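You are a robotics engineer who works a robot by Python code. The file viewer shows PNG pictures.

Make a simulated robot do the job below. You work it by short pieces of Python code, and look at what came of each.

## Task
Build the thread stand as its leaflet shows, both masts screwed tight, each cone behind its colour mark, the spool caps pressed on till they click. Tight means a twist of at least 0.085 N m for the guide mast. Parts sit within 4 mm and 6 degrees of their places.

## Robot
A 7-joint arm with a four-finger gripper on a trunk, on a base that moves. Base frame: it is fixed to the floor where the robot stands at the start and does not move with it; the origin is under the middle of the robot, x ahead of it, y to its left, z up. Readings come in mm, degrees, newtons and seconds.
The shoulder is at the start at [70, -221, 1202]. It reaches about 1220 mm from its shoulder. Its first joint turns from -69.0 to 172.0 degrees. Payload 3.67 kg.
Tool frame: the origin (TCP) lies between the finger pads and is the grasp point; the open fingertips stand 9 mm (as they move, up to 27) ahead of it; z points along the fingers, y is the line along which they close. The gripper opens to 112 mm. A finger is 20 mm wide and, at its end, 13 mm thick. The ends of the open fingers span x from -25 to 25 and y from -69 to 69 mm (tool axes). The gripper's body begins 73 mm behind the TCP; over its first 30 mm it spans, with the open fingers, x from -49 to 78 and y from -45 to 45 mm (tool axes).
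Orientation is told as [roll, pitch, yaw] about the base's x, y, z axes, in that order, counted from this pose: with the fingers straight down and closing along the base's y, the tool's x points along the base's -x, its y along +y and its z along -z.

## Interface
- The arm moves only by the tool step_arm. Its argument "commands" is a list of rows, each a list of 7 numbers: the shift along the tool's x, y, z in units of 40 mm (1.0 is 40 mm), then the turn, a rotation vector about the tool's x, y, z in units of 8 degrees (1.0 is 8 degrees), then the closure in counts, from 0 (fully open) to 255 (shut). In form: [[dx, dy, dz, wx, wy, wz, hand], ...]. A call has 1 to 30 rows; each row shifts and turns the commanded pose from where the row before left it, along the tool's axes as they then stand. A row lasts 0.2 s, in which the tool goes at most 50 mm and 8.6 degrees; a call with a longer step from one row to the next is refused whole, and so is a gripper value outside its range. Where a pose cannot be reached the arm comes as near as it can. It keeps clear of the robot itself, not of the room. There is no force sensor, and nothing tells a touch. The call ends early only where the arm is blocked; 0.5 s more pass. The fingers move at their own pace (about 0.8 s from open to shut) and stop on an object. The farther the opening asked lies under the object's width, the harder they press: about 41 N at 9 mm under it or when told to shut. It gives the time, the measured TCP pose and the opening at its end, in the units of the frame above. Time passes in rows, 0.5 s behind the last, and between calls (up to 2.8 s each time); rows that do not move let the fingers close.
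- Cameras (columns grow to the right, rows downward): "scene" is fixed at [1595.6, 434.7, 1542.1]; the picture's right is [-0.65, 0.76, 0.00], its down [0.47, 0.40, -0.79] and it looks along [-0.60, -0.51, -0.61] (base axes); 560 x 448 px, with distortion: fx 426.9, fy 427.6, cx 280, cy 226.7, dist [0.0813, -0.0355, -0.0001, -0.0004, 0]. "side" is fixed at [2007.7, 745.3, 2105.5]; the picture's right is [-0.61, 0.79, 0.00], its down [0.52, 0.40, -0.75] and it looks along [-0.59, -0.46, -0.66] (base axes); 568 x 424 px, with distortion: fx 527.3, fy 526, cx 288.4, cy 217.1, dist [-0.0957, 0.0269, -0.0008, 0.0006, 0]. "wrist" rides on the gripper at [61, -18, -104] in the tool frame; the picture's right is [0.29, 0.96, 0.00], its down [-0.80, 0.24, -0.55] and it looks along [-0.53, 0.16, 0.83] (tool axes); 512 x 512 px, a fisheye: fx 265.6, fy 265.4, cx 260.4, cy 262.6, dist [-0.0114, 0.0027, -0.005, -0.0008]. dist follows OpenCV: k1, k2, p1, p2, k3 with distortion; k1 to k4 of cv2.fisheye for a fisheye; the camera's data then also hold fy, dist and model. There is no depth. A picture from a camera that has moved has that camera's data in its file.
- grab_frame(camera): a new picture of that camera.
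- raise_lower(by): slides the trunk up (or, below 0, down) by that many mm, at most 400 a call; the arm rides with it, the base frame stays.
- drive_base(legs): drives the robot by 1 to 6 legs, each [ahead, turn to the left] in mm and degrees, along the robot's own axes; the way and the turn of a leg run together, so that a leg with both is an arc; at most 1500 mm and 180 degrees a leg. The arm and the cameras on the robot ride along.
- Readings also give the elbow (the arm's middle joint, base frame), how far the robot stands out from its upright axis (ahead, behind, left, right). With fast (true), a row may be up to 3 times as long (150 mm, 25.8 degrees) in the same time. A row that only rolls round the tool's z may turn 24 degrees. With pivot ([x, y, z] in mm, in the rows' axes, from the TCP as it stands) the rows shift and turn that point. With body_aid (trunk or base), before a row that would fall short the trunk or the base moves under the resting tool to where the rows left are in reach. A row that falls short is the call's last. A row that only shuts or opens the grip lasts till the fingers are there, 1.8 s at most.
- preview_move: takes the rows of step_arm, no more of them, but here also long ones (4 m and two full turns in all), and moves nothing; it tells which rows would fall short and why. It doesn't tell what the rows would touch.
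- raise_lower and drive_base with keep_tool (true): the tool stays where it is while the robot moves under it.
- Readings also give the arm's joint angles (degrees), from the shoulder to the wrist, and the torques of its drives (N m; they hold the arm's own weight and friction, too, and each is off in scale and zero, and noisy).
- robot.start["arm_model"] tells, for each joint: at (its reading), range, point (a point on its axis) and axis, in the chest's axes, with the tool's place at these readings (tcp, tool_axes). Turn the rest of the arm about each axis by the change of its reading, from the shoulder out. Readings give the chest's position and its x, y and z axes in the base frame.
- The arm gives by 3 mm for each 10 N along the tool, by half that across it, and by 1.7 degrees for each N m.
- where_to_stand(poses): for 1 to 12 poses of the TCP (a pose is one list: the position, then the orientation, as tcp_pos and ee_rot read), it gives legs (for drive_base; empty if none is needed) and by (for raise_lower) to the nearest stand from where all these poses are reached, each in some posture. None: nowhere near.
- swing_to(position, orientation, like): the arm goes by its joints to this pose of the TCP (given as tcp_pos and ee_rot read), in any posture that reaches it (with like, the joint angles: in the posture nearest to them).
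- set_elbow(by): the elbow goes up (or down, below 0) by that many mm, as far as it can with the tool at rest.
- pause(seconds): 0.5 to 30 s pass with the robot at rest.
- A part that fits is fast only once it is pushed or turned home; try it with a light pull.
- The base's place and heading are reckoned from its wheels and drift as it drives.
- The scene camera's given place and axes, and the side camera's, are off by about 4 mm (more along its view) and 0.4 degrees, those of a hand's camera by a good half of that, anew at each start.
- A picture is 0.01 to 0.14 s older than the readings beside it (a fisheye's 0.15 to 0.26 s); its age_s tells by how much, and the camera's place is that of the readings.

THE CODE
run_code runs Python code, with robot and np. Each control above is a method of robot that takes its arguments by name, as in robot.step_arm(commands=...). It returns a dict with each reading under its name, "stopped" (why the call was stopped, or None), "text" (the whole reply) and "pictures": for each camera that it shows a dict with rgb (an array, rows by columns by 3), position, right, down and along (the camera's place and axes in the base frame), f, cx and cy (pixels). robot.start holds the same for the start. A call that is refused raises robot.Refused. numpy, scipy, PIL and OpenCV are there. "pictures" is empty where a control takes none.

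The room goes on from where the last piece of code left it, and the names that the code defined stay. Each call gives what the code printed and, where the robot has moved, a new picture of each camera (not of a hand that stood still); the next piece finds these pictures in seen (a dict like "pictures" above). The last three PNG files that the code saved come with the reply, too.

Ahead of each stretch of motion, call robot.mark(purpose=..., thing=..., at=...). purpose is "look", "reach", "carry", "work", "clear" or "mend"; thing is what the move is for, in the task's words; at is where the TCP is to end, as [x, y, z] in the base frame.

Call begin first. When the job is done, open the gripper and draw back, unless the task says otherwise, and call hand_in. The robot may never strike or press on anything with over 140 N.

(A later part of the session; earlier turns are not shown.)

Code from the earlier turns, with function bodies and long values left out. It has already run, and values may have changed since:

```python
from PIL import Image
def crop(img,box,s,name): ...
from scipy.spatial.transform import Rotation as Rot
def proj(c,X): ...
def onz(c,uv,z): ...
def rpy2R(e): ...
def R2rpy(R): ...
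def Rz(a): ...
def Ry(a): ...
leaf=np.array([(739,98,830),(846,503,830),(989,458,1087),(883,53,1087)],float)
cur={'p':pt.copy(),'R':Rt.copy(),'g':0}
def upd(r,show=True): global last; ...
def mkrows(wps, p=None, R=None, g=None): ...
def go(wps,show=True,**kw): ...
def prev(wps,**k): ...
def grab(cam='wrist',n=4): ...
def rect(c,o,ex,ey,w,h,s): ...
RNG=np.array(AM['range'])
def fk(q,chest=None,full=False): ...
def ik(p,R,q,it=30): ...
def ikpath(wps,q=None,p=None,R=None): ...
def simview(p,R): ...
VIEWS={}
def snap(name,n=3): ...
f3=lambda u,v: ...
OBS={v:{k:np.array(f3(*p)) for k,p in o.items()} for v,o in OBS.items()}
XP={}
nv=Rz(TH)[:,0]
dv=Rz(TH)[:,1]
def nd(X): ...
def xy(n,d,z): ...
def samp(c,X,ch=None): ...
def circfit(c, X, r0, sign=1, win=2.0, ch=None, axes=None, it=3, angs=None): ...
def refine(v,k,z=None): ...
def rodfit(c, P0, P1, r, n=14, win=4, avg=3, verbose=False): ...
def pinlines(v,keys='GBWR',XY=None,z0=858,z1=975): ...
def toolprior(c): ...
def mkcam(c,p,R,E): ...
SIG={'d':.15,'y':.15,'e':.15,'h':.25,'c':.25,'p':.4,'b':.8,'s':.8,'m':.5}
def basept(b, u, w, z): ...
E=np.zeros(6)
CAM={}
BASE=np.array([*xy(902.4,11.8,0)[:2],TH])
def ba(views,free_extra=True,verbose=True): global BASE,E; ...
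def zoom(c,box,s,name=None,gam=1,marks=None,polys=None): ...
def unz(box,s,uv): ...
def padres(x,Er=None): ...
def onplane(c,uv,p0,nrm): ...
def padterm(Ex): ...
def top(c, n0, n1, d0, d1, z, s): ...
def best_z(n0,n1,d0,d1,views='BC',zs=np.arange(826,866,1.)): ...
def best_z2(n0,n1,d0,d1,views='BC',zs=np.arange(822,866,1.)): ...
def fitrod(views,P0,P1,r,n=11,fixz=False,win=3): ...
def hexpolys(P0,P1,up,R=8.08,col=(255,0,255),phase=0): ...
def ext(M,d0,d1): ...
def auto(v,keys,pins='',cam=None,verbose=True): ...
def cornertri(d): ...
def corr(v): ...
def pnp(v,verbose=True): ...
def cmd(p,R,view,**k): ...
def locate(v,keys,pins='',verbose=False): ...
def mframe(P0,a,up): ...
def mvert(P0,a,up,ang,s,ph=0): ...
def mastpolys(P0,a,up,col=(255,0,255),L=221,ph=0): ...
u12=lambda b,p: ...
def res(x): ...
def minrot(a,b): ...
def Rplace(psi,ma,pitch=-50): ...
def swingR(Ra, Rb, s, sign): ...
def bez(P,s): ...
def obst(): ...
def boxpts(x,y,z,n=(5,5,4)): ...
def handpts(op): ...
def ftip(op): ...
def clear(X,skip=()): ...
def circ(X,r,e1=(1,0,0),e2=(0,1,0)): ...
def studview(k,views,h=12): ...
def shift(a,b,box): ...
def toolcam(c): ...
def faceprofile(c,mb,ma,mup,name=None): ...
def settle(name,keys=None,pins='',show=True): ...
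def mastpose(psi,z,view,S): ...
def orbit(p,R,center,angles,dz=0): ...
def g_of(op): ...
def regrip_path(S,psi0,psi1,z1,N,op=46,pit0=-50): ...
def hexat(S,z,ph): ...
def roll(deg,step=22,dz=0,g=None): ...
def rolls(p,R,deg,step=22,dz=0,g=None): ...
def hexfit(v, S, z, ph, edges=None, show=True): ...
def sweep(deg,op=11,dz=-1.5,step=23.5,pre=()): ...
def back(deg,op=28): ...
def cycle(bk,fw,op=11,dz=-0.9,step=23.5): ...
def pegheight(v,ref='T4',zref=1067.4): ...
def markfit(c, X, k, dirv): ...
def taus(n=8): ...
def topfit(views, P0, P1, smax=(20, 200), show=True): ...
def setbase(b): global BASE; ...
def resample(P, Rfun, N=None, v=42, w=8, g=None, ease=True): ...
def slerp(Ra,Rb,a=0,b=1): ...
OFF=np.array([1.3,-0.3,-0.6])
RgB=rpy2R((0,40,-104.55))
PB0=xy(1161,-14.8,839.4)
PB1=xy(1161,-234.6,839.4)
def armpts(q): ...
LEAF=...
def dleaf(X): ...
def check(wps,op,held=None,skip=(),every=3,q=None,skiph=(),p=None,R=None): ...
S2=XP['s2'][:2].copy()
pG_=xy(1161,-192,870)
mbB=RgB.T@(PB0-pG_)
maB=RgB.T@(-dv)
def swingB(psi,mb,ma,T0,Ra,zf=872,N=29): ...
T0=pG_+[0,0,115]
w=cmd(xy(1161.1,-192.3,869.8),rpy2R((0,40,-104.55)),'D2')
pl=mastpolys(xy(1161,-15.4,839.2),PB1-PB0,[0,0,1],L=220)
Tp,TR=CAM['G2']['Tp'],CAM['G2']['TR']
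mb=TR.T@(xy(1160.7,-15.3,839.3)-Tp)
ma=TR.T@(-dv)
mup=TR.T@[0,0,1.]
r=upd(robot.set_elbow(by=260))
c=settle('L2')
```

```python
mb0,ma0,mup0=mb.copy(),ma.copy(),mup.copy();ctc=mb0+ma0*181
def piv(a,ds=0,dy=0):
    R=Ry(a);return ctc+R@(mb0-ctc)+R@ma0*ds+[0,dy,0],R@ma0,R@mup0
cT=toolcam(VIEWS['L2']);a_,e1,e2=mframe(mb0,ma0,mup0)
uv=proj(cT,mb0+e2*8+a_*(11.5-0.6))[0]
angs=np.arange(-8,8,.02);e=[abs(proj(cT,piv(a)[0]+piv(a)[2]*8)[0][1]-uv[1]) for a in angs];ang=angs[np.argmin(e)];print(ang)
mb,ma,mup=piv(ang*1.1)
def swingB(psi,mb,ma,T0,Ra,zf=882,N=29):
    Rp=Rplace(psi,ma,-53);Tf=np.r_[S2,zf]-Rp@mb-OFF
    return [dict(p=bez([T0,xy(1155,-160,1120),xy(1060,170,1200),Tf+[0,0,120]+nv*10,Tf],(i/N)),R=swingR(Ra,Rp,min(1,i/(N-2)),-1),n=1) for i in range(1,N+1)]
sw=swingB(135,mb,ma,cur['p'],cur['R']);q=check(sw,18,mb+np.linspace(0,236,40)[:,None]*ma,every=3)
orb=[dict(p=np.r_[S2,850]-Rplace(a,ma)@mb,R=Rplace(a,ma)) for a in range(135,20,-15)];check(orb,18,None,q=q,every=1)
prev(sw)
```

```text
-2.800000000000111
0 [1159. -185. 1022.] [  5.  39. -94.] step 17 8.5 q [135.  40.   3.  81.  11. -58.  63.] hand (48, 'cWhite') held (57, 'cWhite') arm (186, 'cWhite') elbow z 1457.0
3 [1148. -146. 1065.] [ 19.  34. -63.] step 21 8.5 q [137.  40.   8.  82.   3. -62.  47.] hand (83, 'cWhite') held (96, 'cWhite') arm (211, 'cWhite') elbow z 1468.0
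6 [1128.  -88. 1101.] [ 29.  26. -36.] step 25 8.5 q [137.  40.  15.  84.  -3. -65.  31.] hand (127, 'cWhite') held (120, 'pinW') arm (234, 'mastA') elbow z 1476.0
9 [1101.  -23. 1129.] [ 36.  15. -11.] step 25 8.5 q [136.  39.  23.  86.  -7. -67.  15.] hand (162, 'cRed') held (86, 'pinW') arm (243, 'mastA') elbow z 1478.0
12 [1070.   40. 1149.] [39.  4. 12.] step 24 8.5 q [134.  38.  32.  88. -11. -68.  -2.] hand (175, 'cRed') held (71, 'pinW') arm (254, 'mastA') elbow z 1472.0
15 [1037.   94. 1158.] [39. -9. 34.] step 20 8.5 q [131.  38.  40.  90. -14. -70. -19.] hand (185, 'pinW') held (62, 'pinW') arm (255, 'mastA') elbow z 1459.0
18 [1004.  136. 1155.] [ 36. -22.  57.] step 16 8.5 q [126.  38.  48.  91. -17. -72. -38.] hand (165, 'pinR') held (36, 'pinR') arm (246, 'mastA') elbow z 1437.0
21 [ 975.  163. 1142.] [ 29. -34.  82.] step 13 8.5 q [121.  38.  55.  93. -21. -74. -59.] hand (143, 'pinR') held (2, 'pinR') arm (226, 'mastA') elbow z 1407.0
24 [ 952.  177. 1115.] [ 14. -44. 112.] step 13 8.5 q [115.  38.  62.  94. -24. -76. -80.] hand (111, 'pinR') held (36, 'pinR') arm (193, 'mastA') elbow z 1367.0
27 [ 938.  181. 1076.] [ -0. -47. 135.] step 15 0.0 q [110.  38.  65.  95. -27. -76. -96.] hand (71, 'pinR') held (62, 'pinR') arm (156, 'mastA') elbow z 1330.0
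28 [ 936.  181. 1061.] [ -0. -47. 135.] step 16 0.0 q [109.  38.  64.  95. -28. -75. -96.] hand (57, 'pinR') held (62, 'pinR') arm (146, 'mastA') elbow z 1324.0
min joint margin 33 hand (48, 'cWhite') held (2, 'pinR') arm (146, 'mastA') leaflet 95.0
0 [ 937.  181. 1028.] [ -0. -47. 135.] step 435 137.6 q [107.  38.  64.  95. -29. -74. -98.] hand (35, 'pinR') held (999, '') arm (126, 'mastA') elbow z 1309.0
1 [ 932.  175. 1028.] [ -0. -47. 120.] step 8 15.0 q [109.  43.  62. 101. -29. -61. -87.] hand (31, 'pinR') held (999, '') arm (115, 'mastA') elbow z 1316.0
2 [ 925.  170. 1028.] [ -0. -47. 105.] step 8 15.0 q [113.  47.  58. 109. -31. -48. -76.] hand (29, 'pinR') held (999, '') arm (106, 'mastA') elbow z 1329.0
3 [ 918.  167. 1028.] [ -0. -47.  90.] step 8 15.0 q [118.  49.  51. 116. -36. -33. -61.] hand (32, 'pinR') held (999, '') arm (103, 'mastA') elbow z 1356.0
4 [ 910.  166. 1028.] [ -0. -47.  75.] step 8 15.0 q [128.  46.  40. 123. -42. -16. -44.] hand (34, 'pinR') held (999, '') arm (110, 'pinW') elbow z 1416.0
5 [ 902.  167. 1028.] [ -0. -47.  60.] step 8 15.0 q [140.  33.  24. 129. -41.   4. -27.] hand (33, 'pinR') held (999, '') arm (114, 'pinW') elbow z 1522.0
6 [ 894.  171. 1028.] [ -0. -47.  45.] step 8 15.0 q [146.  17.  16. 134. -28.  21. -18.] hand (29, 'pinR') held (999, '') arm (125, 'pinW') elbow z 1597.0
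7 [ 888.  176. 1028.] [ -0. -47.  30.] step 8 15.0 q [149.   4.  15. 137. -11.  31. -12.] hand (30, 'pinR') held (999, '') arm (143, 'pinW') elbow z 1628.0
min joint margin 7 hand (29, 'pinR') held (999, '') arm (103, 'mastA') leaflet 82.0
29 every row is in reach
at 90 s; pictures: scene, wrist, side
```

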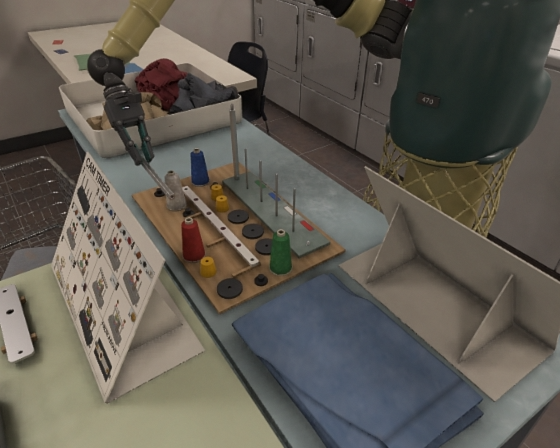

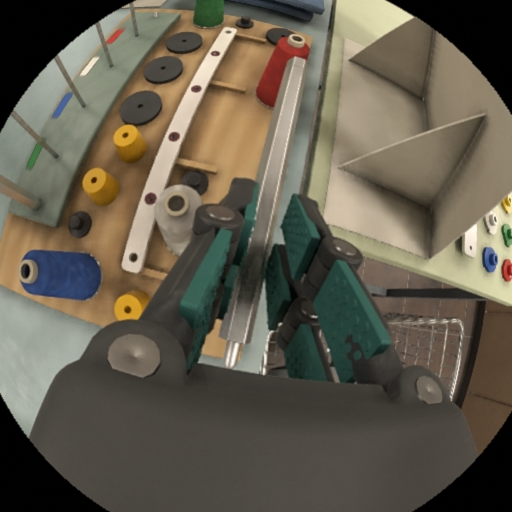

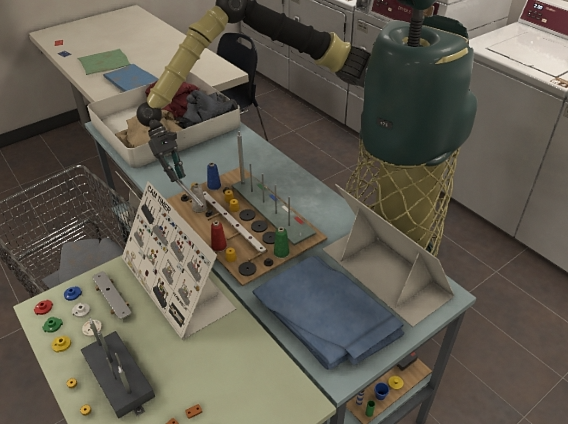

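```python
def swingB(psi,mb,ma,T0,Ra,zf=882,N=30):
    Rp=Rplace(psi,ma,-47);Tf=np.r_[S2,zf]-Rp@mb-OFF
    return [dict(p=bez([T0,xy(1160,-130,1120),xy(1090,250,1205),Tf+[0,0,140]+nv*15+dv*25,Tf],(i/N)),R=swingR(Ra,Rp,min(1,i/(N-1)),-1),n=1) for i in range(1,N+1)]
sw=swingB(146,mb,ma,cur['p'],cur['R']);q=check(sw,18,mb+np.linspace(0,236,60)[:,None]*ma,every=3)
rows,_,_,_=mkrows(sw);print(np.linalg.norm(np.array(rows)[:,3:6],axis=1).max()*8)
```

```text
0 [1160. -181. 1022.] [  5.  39. -94.] step 18 8.3 q [135.  40.   3.  81.  11. -58.  63.] hand (47, 'cWhite') held (57, 'cRed') arm (184, 'cWhite') elbow z 1458.0
3 [1153. -131. 1064.] [ 18.  34. -65.] step 24 8.3 q [136.  38.   9.  81.   4. -62.  49.] hand (84, 'cWhite') held (91, 'cRed') arm (209, 'cWhite') elbow z 1470.0
6 [1138.  -64. 1100.] [ 27.  26. -38.] step 27 8.3 q [136.  37.  16.  82.  -2. -65.  34.] hand (138, 'cWhite') held (127, 'pinW') arm (239, 'cWhite') elbow z 1479.0
9 [1116.    8. 1130.] [ 33.  17. -13.] step 27 8.3 q [134.  35.  24.  83.  -6. -68.  18.] hand (151, 'cRed') held (101, 'pinW') arm (258, 'mastA') elbow z 1482.0
12 [1089.   75. 1152.] [37.  7. 10.] step 24 8.3 q [132.  33.  33.  83. -10. -71.   2.] hand (174, 'cRed') held (85, 'pinR') arm (270, 'mastA') elbow z 1478.0
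15 [1058.  131. 1164.] [38. -4. 32.] step 20 8.3 q [129.  32.  41.  84. -13. -74. -15.] hand (201, 'pinR') held (69, 'pinR') arm (276, 'mastA') elbow z 1467.0
18 [1025.  170. 1166.] [ 37. -15.  54.] step 16 8.3 q [125.  31.  48.  85. -16. -76. -33.] hand (187, 'pinR') held (49, 'pinR') arm (270, 'mastA') elbow z 1448.0
21 [ 993.  192. 1156.] [ 32. -27.  77.] step 13 8.3 q [121.  32.  55.  86. -20. -79. -52.] hand (169, 'pinR') held (26, 'pinR') arm (252, 'mastA') elbow z 1422.0
24 [ 965.  198. 1132.] [ 23. -38. 103.] step 13 8.3 q [116.  33.  61.  88. -23. -81. -73.] hand (138, 'pinR') held (34, 'pinR') arm (221, 'mastA') elbow z 1386.0
27 [ 945.  193. 1094.] [  7. -46. 134.] step 16 8.3 q [110.  34.  66.  90. -27. -84. -95.] hand (93, 'pinR') held (57, 'pinR') arm (177, 'mastA') elbow z 1340.0
29 [ 938.  187. 1061.] [ -0. -47. 146.] step 18 0.0 q [ 106.   35.   67.   91.  -29.  -84. -103.] hand (60, 'pinR') held (62, 'pinR') arm (148, 'mastA') elbow z 1314.0
min joint margin 30 hand (47, 'cWhite') held (23, 'pinR') arm (148, 'mastA') leaflet 90.0
8.252218220135385
at 90 s; pictures: none, as the robot has not moved
```

```python
robot.mark(purpose='carry',thing='second guide mast',at=sw[-1]['p'].round().tolist())
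go(sw)
c=settle('J1');crop(c['rgb'],(0,0,512,400),3,'a.png')
Image.fromarray(np.hstack([zoom(toolcam(c),b,12,polys=mastpolys(mb,ma,mup,L=220)) for b in[(270,25,330,90),(205,305,265,370)]])).save('b.png')
```

```text
t 96.4 tcp [956.4, -56.2, 1060.5] rot [0.1, -47.0, 145.8] open 17.9 stop None 
  q [107.3, 34.7, 65.7, 90.6, -28.5, -83.9, -103.4] tau [46.98, -2.36, 20.39, -3.58, 1.57, -0.37, -0.19] chest [268.0, -1.3, 1200.8]
  err [ 1.3 -1.1 -0.1] [-0.   0.1 -0.1] rows 30
t 96.9 tcp [956.4, -56.2, 1060.8] rot [0.2, -47.0, 145.7] open 17.9 stop None 
  q [107.3, 34.7, 65.7, 90.6, -28.5, -83.9, -103.3] tau [47.54, -4.16, 20.33, -3.96, 1.67, -0.26, -0.04] chest [268.0, -1.3, 1200.8]
J1 cam in tool [  59.8  -17.  -102.6] [0.11, -0.01, -0.12]
at 97 s; pictures: scene, wrist, side, a.png, b.png
```

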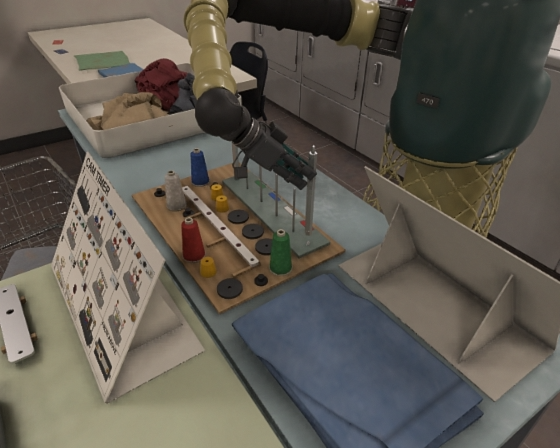

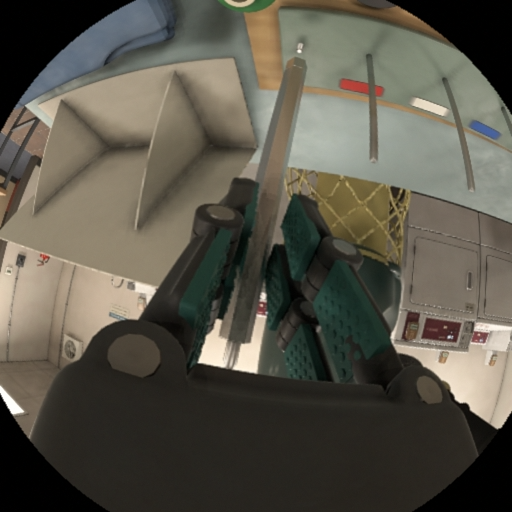

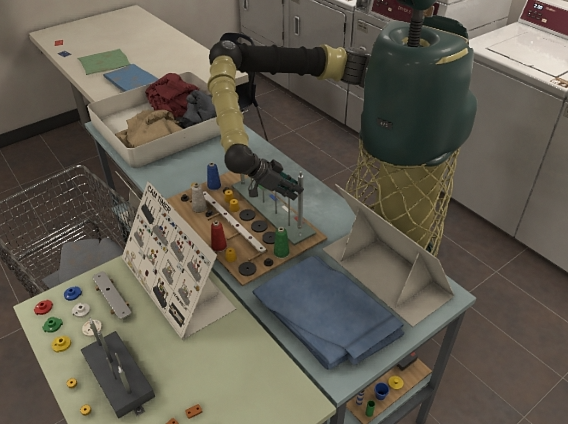

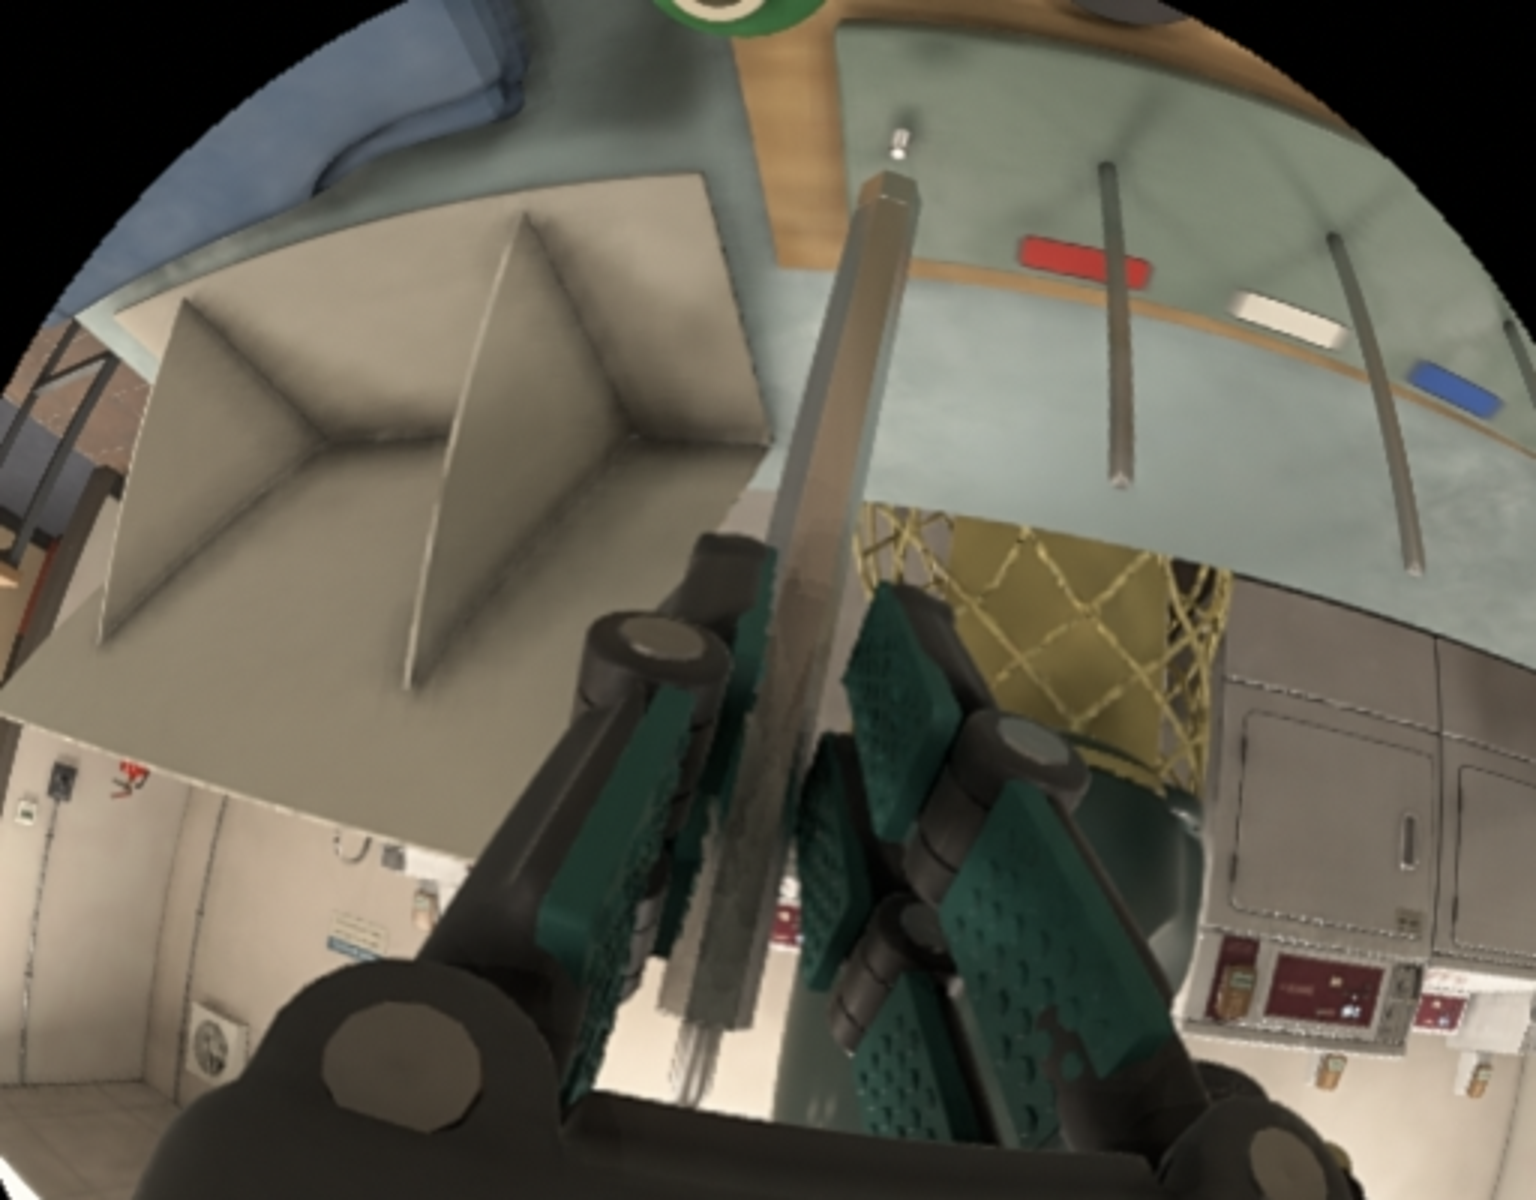

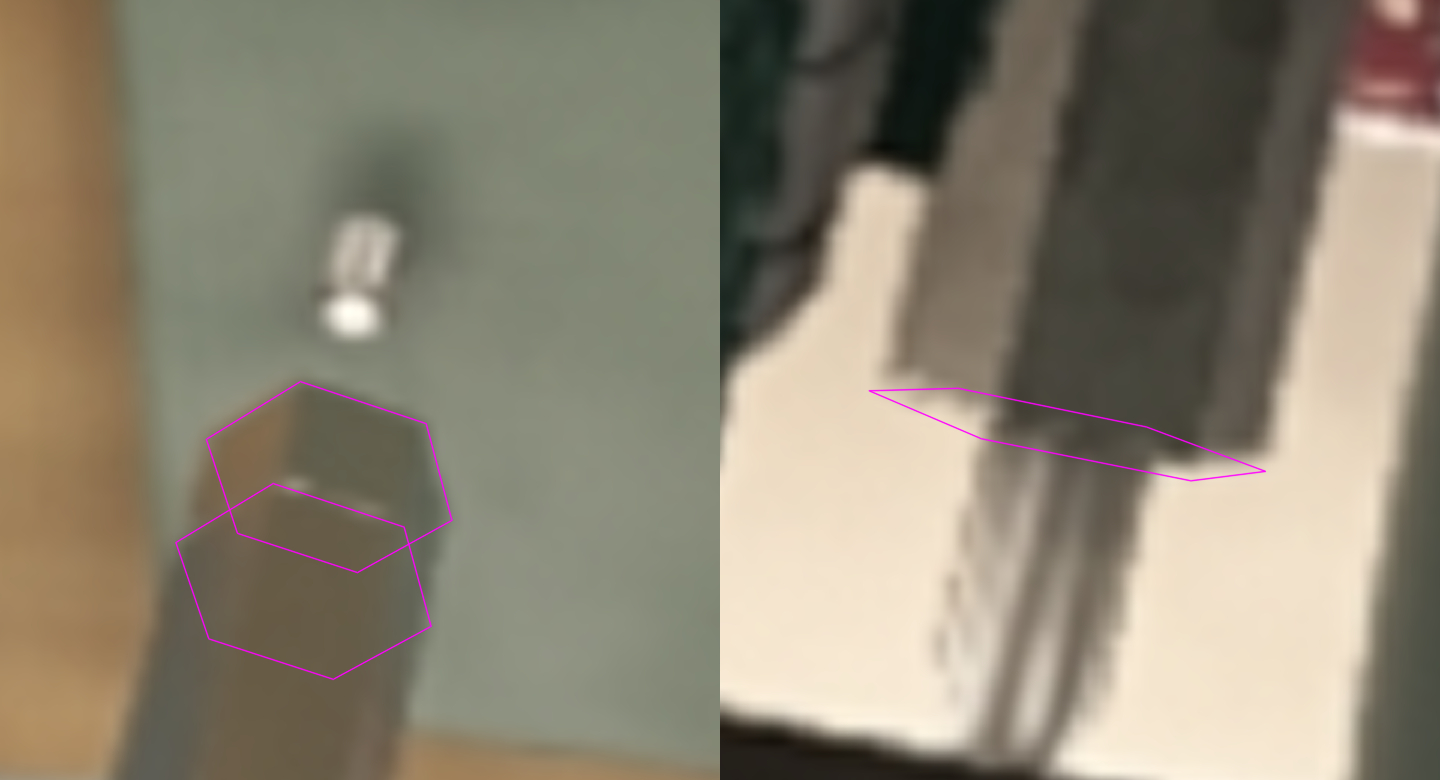

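```python
# stud height from the earlier views of the right-hand stud
s1old=xy(902.5,-173.2,0)
for v,uv in(('H2',None),):
    X,r,e=circfit(CAM[v],[*s1old[:2],857.5],2.2,-1,1.2,angs=np.linspace(-180,180,36));uv=proj(CAM[v],X)[0]
    zz=np.arange(850,865,.05);print(uv,r,e,'stud top z',zz[np.argmin(np.linalg.norm(proj(CAM[v],np.c_[np.tile(s1old[:2],(len(zz),1)),zz])-uv,axis=1))])
uv=unz(np.array([265,10]),12,(497,442));print(zz[np.argmin(np.linalg.norm(proj(CAM['H1'],np.c_[np.tile(s1old[:2],(len(zz),1)),zz])-uv,axis=1))])
XP['t2']=np.r_[XP['s2'][:2],857.5];SIG['t']=.15
OBS['J1']={'t2':unz(np.array([270,25]),12,(352,316)),'pR':np.array(f3(1121,482)),'pW':np.array(f3(1414,570))}
c=pnp('J1')
for it in range(2):
    auto('J1',[],'RW',cam=c)
    for k in 'WB':
        X,a=markfit(c,XP['m'+k].copy(),k,Rz(BASE[2])[:,1]);OBS['J1']['m'+k]=proj(c,X)[0];print(k,a)
    c=pnp('J1')
foot=c['Tp']+c['TR']@mb;print('foot',nd(foot),'stud',nd(XP['s2']),'tilt',np.degrees(nd(c['TR']@ma))[:2].round(2).tolist())
Image.fromarray(np.hstack([faceprofile(VIEWS['J1'],mb,ma,mup)])).save('a.png')
Sx4=grab('scene',6);zoom(Sx4,(290,135,335,260),9,'b.png',.8);
```

```text
[305.   49.3] 1.840795569208111 0.056472935673407054 stud top z 857.1499999999935
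857.3999999999933
J1 true [ 939.8  185.5 1060.3] [0.08, -46.96, 145.82] dpose [0.92, -0.37, -0.31, 0.01, -0.01, 0.04] sd [0.41, 0.27, 0.31, 0.07, 0.09, 0.1] true-cmd [ 1.6 -1.1 -0.4] 
   {'t2': (-0.0, 0.0), 'pR': (-0.1, -0.2), 'pW': (0.3, 0.0)}

R [-0.  -0.1 -0.   0.1 -0.  -0.  -0.  -0.  -0.1 -0.   0.1 -0.  -0.  -0. ] 14
W [-0.   0.1  0.1 -0.   0.1  0.1  0.1  0.1 -0.  -0.   0.1  0.1 -0.  -0. ] 14
W 561.5705138831331
B 659.69909019786
J1 true [ 939.6  185.4 1060.1] [-0.01, -46.93, 145.89] dpose [0.66, -0.42, -0.45, 0.04, -0.07, 0.05] sd [0.35, 0.16, 0.25, 0.05, 0.09, 0.07] true-cmd [ 1.3 -1.2 -0.5] 
   {'t2': (-0.0, 0.0), 'pR': (-0.1, -0.1), 'pW': (0.4, 0.2), 'mW': (-0.3, -0.8), 'mB': (-0.0, -0.6), 'LW': 0.01, 'LR': -0.01}

R [-0.  -0.1 -0.1 -0.  -0.1 -0.1 -0.1 -0.1 -0.1 -0.   0.1 -0.  -0.  -0. ] 14
W [-0.  -0.   0.1 -0.  -0.  -0.  -0.   0.1 -0.  -0.  -0.   0.1 -0.  -0.1] 14
W 559.9631900594298
B 656.8546966484959
J1 true [ 939.6  185.4 1060.1] [-0.01, -46.92, 145.89] dpose [0.64, -0.44, -0.46, 0.04, -0.07, 0.04] sd [0.35, 0.16, 0.25, 0.05, 0.09, 0.07] true-cmd [ 1.3 -1.3 -0.5] 
   {'t2': (-0.0, 0.0), 'pR': (-0.1, -0.1), 'pW': (0.4, 0.2), 'mW': (-0.3, -0.8), 'mB': (-0.0, -0.7), 'LW': 0.01, 'LR': -0.03}
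foot [910.5 196.  882.1] stud [910.4 197.3 852. ] tilt [-0.02, 0.02]
face centre along e1 [-0. -1.  0.] [(-0.48, 10.05), (-0.15, 8.4), (0.15, 9.1), (0.07, 9.05)]
scene frame std 0.6631735 pos [array([1595.6,  434.7, 1542.1]), array([1595.6,  434.7, 1542.1])]
at 97 s; pictures: a.png, b.png
```

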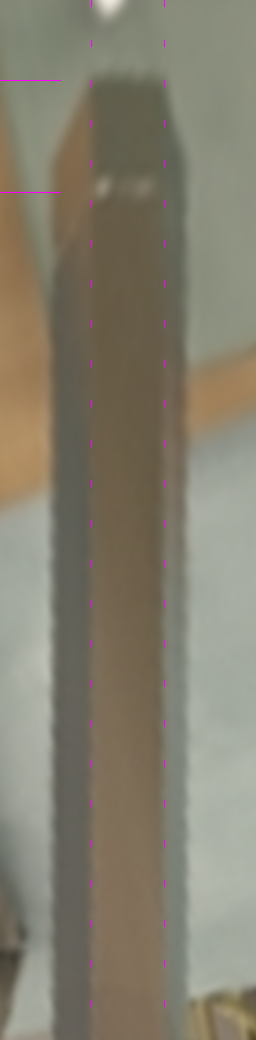

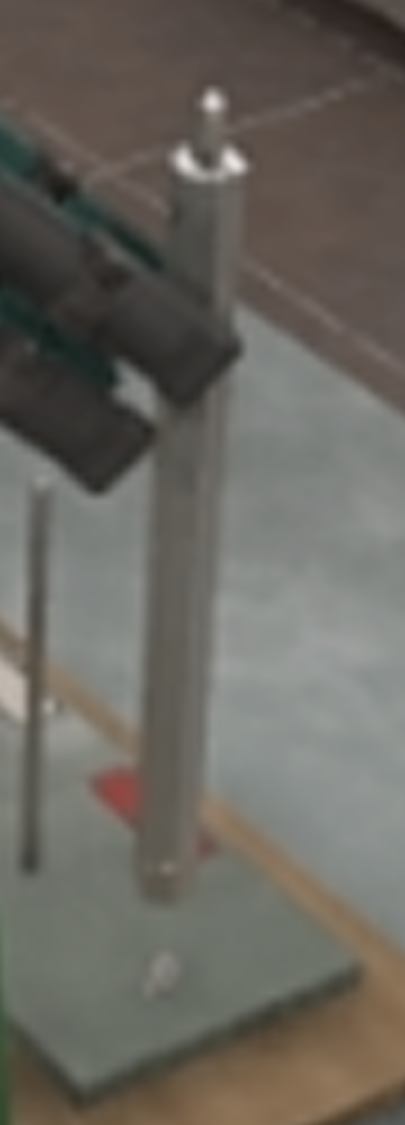

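```python
mb,ma,mup=piv(-2.85);S2=XP['s2'][:2].copy()
def mastpose(psi,z,view,S): 
    R=Rplace(psi,ma,-47);return cmd(np.r_[S,z]-R@mb,R,view)
robot.mark(purpose='carry',thing='second guide mast',at=mastpose(146,849,'J1',S2)['p'].round().tolist())
go([dict(mastpose(146,862,'J1',S2),n=2),dict(mastpose(146,852,'J1',S2),n=4),dict(mastpose(146,847,'J1',S2),n=2)])
c=settle('J2')
def baseloc(v,pins,marks,tops=''):
    OBS.setdefault(v,{});c=mkcam(VIEWS[v],*toolprior(VIEWS[v]),E)
    for it in range(2):
        auto(v,[],pins,cam=c,verbose=False)
        for k in marks:
            X,a=markfit(c,XP['m'+k].copy(),k,Rz(BASE[2])[:,1]);OBS[v]['m'+k]=proj(c,X)[0]
        c=pnp(v,it==1)
    return c
c=baseloc('J2','RW','WB')
foot=c['Tp']+c['TR']@mb;print('foot',nd(foot),'stud',nd(XP['s2']),'tilt',np.degrees(nd(c['TR']@ma))[:2].round(2).tolist())
Image.fromarray(np.hstack([faceprofile(VIEWS[v],mb,ma,mup) for v in('J1','J2')])).save('a.png')
```

```text
t 98.6 tcp [956.5, -55.7, 1027.7] rot [0.2, -47.2, 145.8] open 17.9 stop None 
  q [105.3, 34.1, 64.6, 90.2, -29.3, -82.3, -104.9] tau [43.15, -3.27, 17.44, -3.6, 0.55, 0.26, -0.07] chest [266.8, -1.5, 1200.3]
  err [ 1.1 -1.9  2.3] [-0.1  0.1 -0.2] rows 8
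t 99.1 tcp [956.5, -55.7, 1027.7] rot [0.2, -47.2, 145.8] open 17.9 stop None 
  q [105.3, 34.1, 64.6, 90.2, -29.3, -82.4, -104.9] tau [43.78, -2.61, 17.18, -3.94, 0.35, 0.41, -0.11] chest [266.8, -1.4, 1200.2]
J2 cam in tool [  58.9  -19.1 -103.1] [0.1, -0.05, -0.17]
J2 true [ 939.7  186.8 1026.9] [0.02, -47.13, 145.95] dpose [0.5, -0.59, -1.11, 0.0, -0.05, 0.03] sd [0.38, 0.14, 0.62, 0.06, 0.1, 0.1] true-cmd [ 1.4 -1.2  1.5] 
   {'mW': (0.1, -0.3), 'mB': (0.2, -0.3), 'LW': 0.01, 'LR': -0.01}
foot [910.6 197.2 849. ] stud [910.4 197.3 852. ] tilt [-0.03, 0.05]
face centre along e1 [-0. -1.  0.] [(-0.33, 10.05), (-0.08, 8.35), (0.22, 9.05), (0.12, 9.05)]
face centre along e1 [-0. -1.  0.] [(0.02, 12.35), (-0.7, 10.2), (0.25, 9.2), (0.1, 9.1)]
at 99 s; pictures: scene, wrist, side, a.png
```

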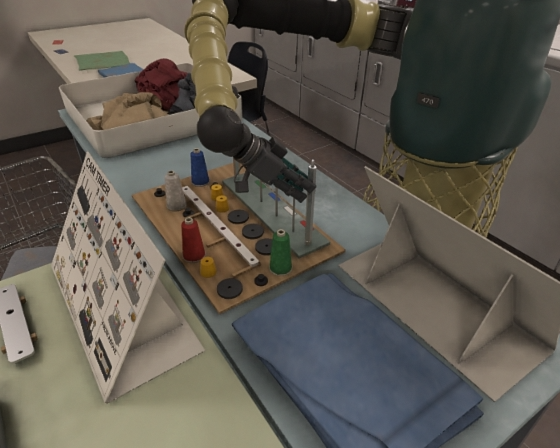

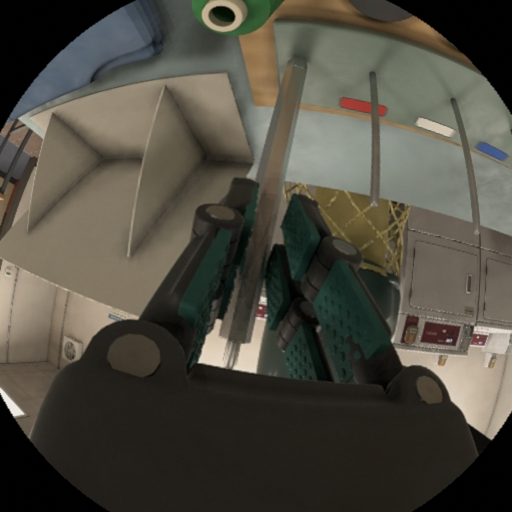

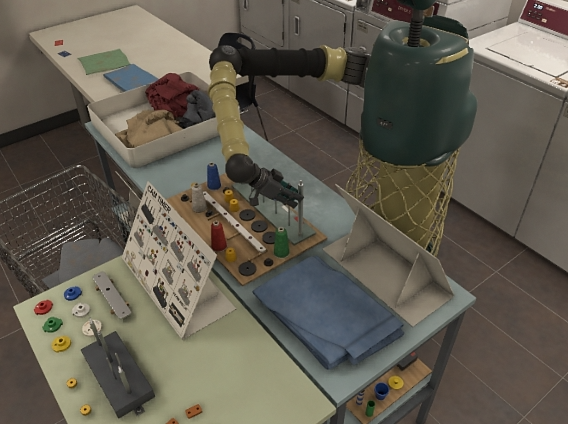

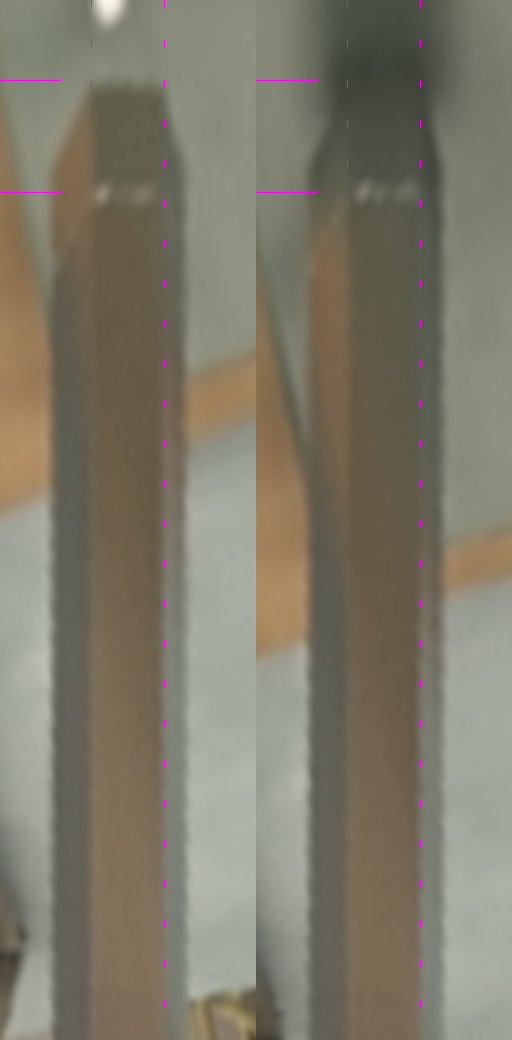

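```python
footc=cur['p']+cur['R']@mb
orb=orbit(cur['p'],cur['R'].copy(),footc,-np.arange(1,9)*8.,dz=-0.3)
check(orb,18,None,every=4)
robot.mark(purpose='work',thing='second guide mast',at=orb[-1]['p'].round().tolist())
go(orb)
c=settle('J3');crop(c['rgb'],(0,0,512,400),3,'a.png')
print(R2rpy(cur['R']))
for psi1 in(142,202):
    w=regrip_path(S2,82,psi1,1049,18,op=44,pit0=-47);q=check(w,44,None,every=6)
```

```text
0 [ 936.  184. 1025.] [ -0. -47. 138.] step 4 8.0 q [ 106.   37.   64.   93.  -29.  -76. -100.] hand (36, 'pinR') held (999, '') arm (125, 'mastA') elbow z 1305.0
4 [ 925.  172. 1025.] [ -0. -47. 106.] step 4 8.0 q [112.  46.  58. 108. -31. -48. -77.] hand (28, 'pinR') held (999, '') arm (104, 'mastA') elbow z 1326.0
7 [ 912.  168. 1025.] [ -0. -47.  82.] step 4 8.0 q [123.  48.  46. 120. -38. -24. -53.] hand (32, 'pinR') held (999, '') arm (105, 'mastA') elbow z 1381.0
min joint margin 24 hand (28, 'pinR') held (999, '') arm (101, 'mastA') leaflet 102.0
t 101.1 tcp [927.3, -69.0, 1026.7] rot [-0.9, -47.7, 82.8] open 17.9 stop None 
  q [122.9, 48.4, 46.0, 119.7, -38.6, -24.0, -53.3] tau [28.97, -10.79, 15.03, -2.59, 0.46, -0.3, 0.0] chest [265.8, 1.0, 1199.2]
  err [ 2.1 -2.1  1.6] [ 0.4 -0.6  0. ] rows 8
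t 101.6 tcp [927.2, -69.2, 1026.6] rot [-0.7, -47.8, 82.7] open 17.9 stop None 
  q [122.9, 48.4, 46.0, 119.8, -38.5, -23.9, -53.2] tau [30.37, -12.23, 14.32, -1.13, 0.08, -0.36, 0.0] chest [267.3, -0.1, 1199.6]
J3 cam in tool [  59.9  -17.1 -103.9] [0.13, -0.06, -0.09]
[ -0.1 -47.2  82.2]
0 [ 913.  171. 1028.] [ -0. -43.  85.] step 4 5.3 q [125.  45.  45. 118. -39. -28. -52.] hand (36, 'pinR') held (999, '') arm (121, 'pinW') elbow z 1401.0
6 [ 915.  186. 1042.] [  0. -19. 102.] step 3 4.6 q [131.  31.  43. 112. -44. -47. -55.] hand (42, 'pinR') held (999, '') arm (170, 'pinR') elbow z 1481.0
12 [ 910.  196. 1050.] [  0.  -3. 123.] step 1 4.3 q [134.  22.  43. 111. -52. -55. -64.] hand (49, 'pinR') held (999, '') arm (191, 'pinR') elbow z 1520.0
17 [ 909.  197. 1050.] [  0.   0. 142.] step 0 4.0 q [133.  22.  46. 111. -57. -57. -79.] hand (52, 'pinR') held (999, '') arm (193, 'pinR') elbow z 1513.0
min joint margin 26 hand (36, 'pinR') held (999, '') arm (121, 'pinW') leaflet 57.0
0 [ 915.  171. 1028.] [  0. -43.  87.] step 5 7.1 q [124.  45.  47. 117. -39. -31. -55.] hand (35, 'pinR') held (999, '') arm (122, 'pinW') elbow z 1391.0
6 [ 918.  189. 1042.] [  0. -19. 123.] step 3 7.2 q [125.  32.  50. 108. -45. -58. -73.] hand (37, 'pinR') held (999, '') arm (174, 'pinR') elbow z 1441.0
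12 [ 911.  197. 1050.] [  0.  -3. 164.] step 1 7.5 q [126.  27.  53. 110. -60. -65. -99.] hand (54, 'pinR') held (999, '') arm (192, 'pinR') elbow z 1466.0
17 [ 909.  197. 1050.] [   0.    0. -158.] step 0 7.9 q [ 124.   29.   57.  111.  -66.  -67. -133.] hand (50, 'pinR') held (999, '') arm (193, 'pinR') elbow z 1444.0
min joint margin 27 hand (34, 'pinR') held (999, '') arm (122, 'pinW') leaflet 51.0
at 102 s; pictures: scene, wrist, side, a.png
```

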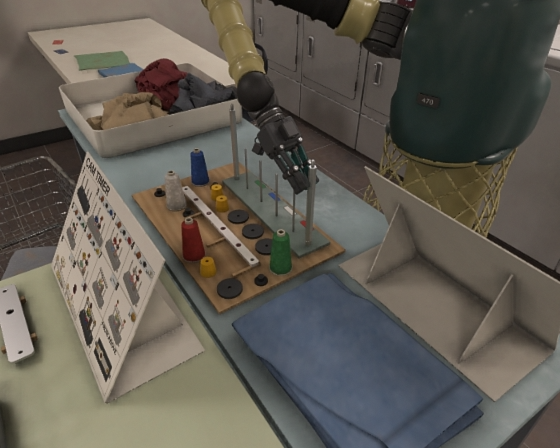

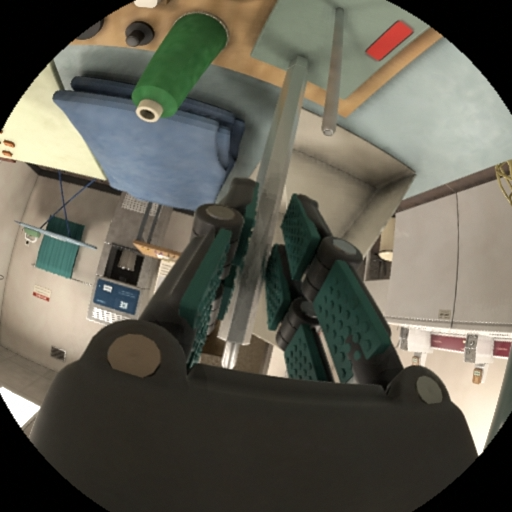

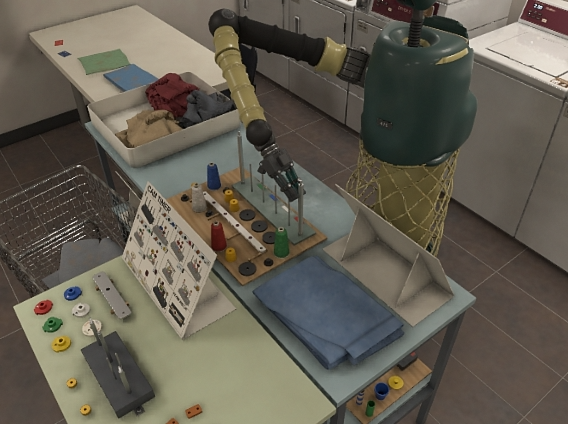

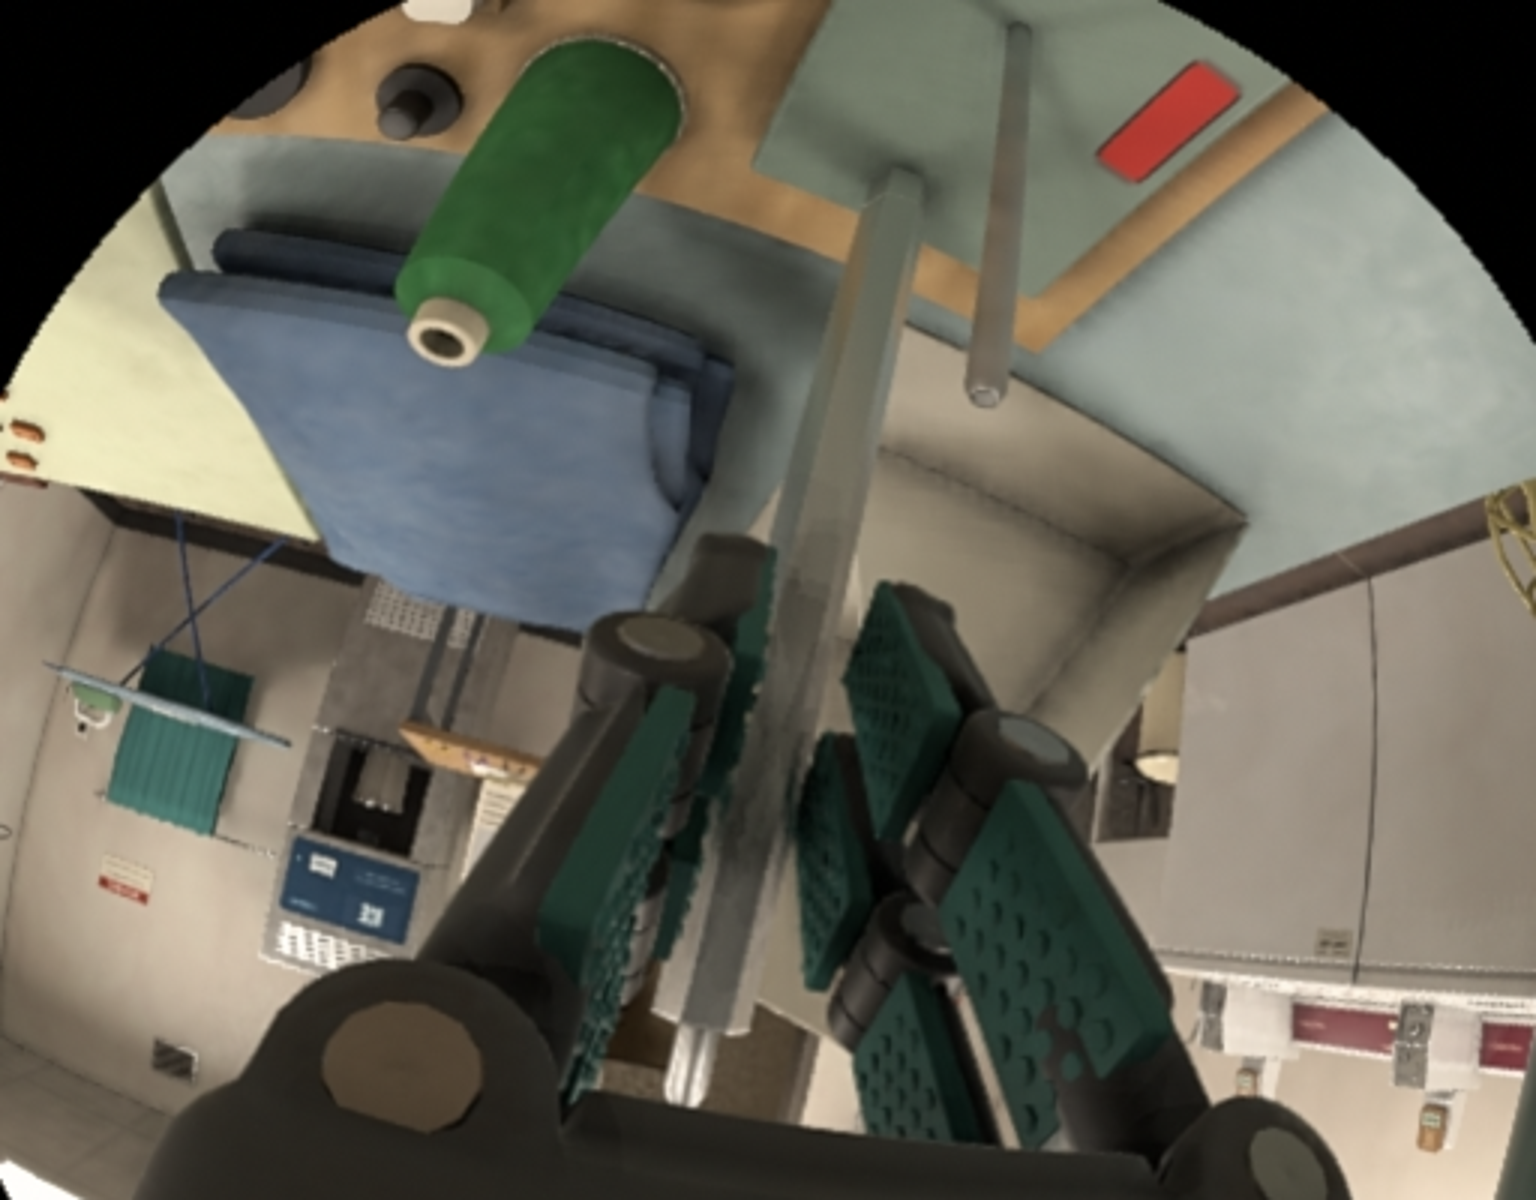

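```python
OFF=np.array([1.0,-1.2,-0.6])
robot.mark(purpose='reach',thing='second guide mast',at=[*S2.round().tolist(),1049])
w=regrip_path(S2,82.2,202.5,1049,18,op=44,pit0=-47.2)
go([dict(g=g_of(44),n=1)]+w)
c=settle('U1');crop(c['rgb'],(0,0,512,400),3,'a.png')
```

```text
t 106.1 tcp [931.3, -37.7, 1049.4] rot [0.1, 0.1, -157.7] open 44.2 stop None 
  q [123.3, 28.9, 57.3, 111.4, -66.7, -67.1, -132.8] tau [40.1, -3.95, 17.58, -5.81, 0.25, -0.04, -0.04] chest [267.7, -0.4, 1201.6]
  err [ 1.5 -1.1 -0.2] [-0.1 -0.1 -0.2] rows 19
t 106.6 tcp [931.3, -37.7, 1048.9] rot [0.0, 0.0, -157.6] open 44.2 stop None 
  q [123.3, 28.9, 57.3, 111.5, -66.7, -67.1, -132.9] tau [40.15, -2.85, 17.07, -5.57, 0.23, 0.05, 0.05] chest [267.9, -0.4, 1201.6]
U1 cam in tool [  59.9  -18.  -103. ] [0.13, -0.05, 0.0]
at 107 s; pictures: scene, wrist, side, a.png
```

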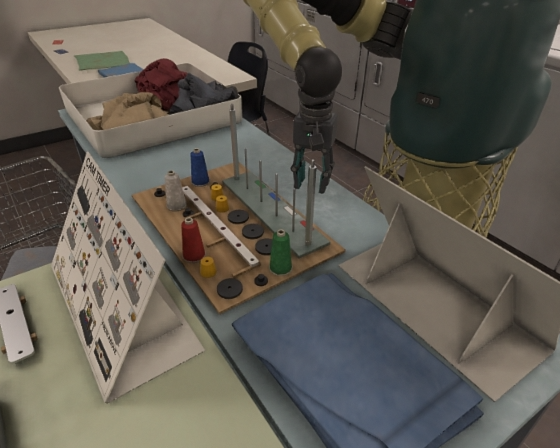

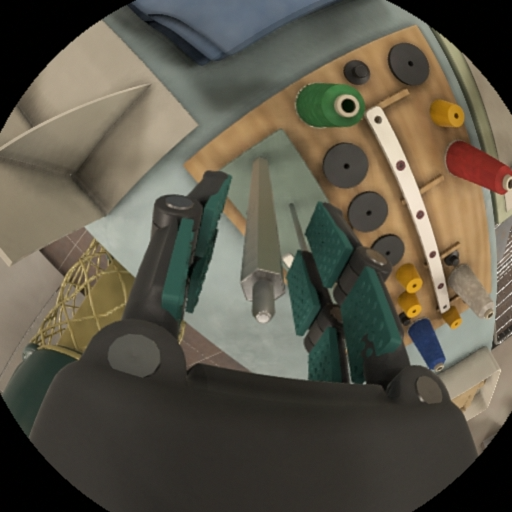

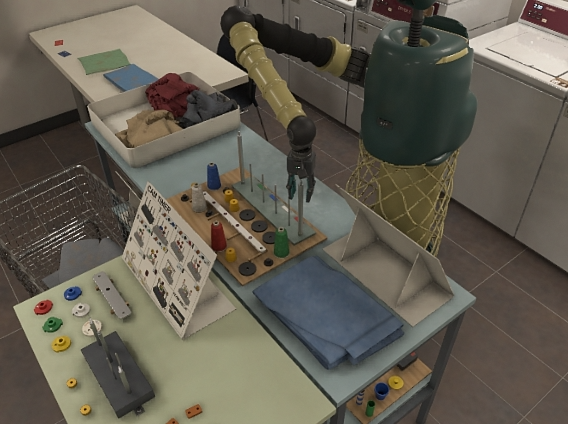

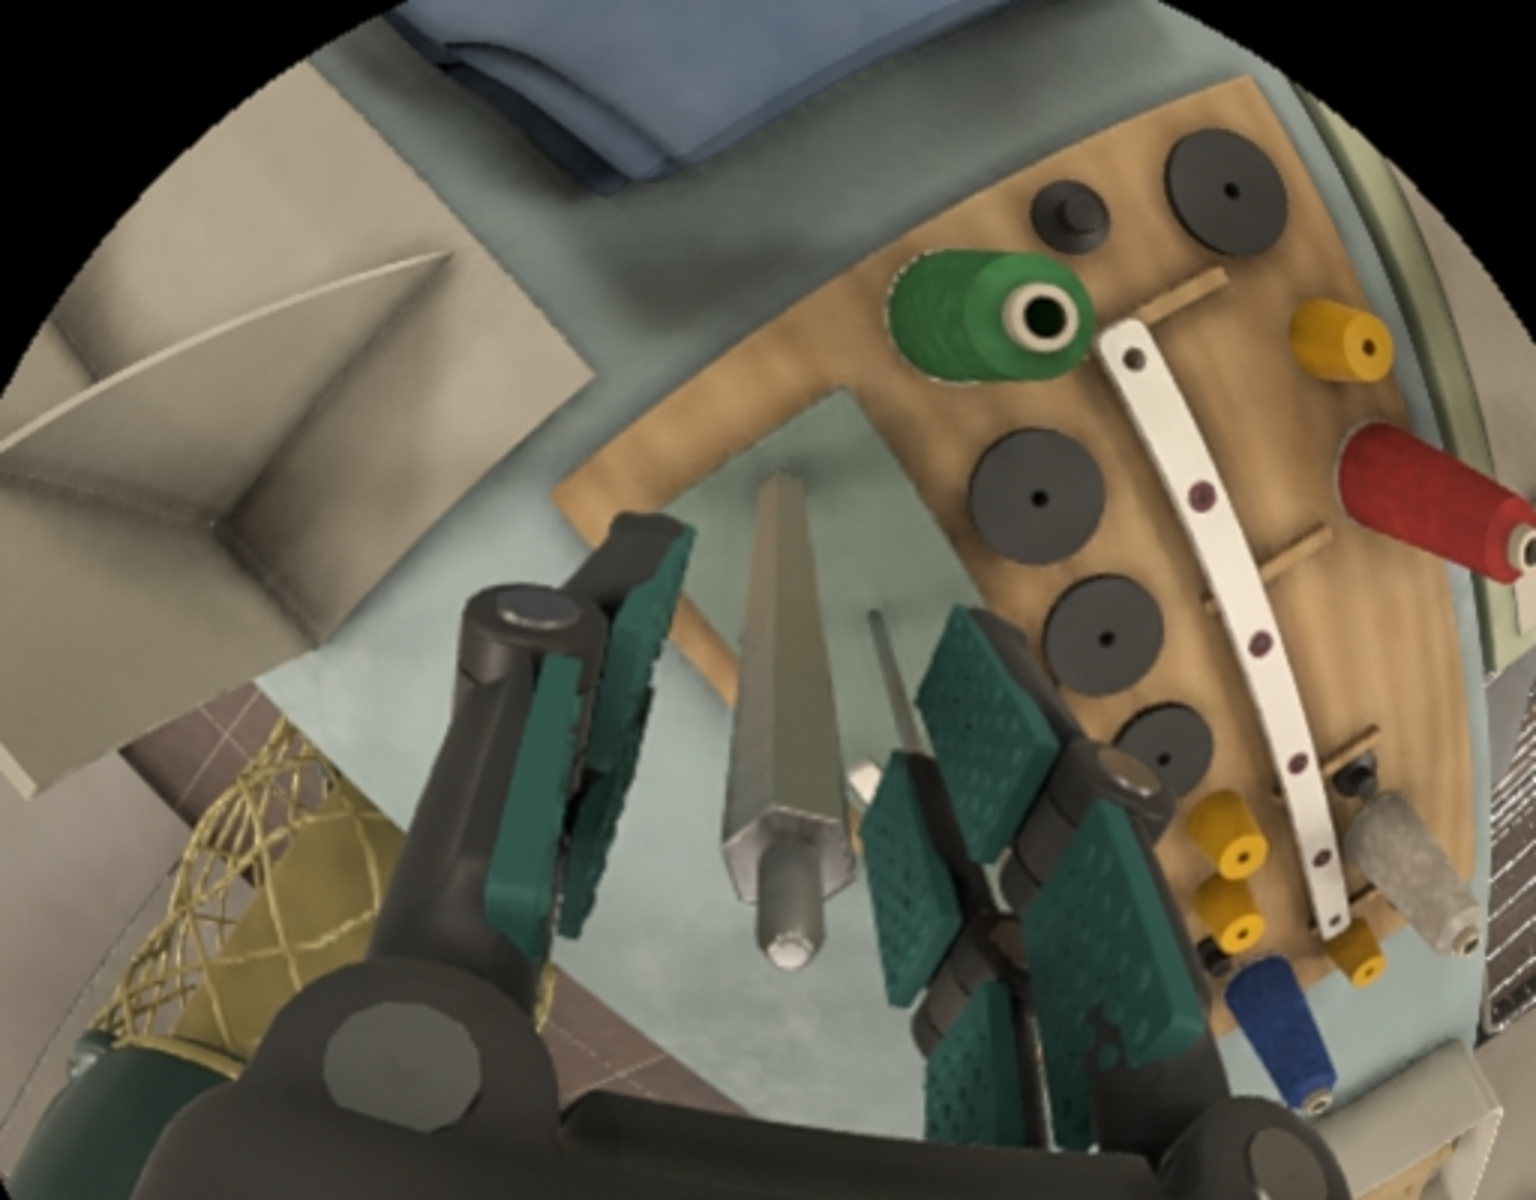

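```python
c=locate('U1',['d1','d2','d3','d4','y1','y2','y3','e2','e3','e4','h2','cGreen'],'R')
x=hexfit('U1',S2,1069,R2rpy(c['TR'])[2]+90)
uv=unz(np.array([0,0]),3,(790,951))
print('peg top on z=1085',nd(onz(c,uv,1085)),'S2',nd([*S2,0]),'tool axis',nd(c['Tp']))
zoom(c,(225,250,295,330),12,'a.png',.8,polys=[(hexat(S2,1069,x[3]),(255,0,255)),(circ([*S2,1085],2.4),(0,255,255))]);
```

```text
U1 true [ 910.4  197.6 1048. ] [-0.07, -0.03, -157.52] dpose [-0.12, 0.4, -0.29, -0.0, 0.09, 0.1] sd [0.22, 0.2, 0.36, 0.06, 0.06, 0.04] true-cmd [ 1.2 -0.6 -1.6] 
   {'d1': (0.0, 0.1), 'd2': (-0.0, 0.1), 'd3': (-0.0, 0.1), 'd4': (-0.1, -0.2), 'y1': (-0.1, -0.1), 'y2': (0.1, 0.0), 'y3': (0.1, -0.1), 'e2': (-0.1, 0.2), 'e3': (-0.1, 0.0), 'e4': (-0.1, 0.1), 'h2': (-0.1, -0.0), 'cGreen': (-0.2, -0.1), 'LR': -0.13}
U1 hex [0.13, -0.25] z 1069.3 ph -68.7 ph-hand -1.2
peg top on z=1085 [ 910.9  198.1 1085. ] S2 [910.4 197.3   0. ] tool axis [ 910.4  197.6 1048. ]
at 107 s; pictures: a.png
```

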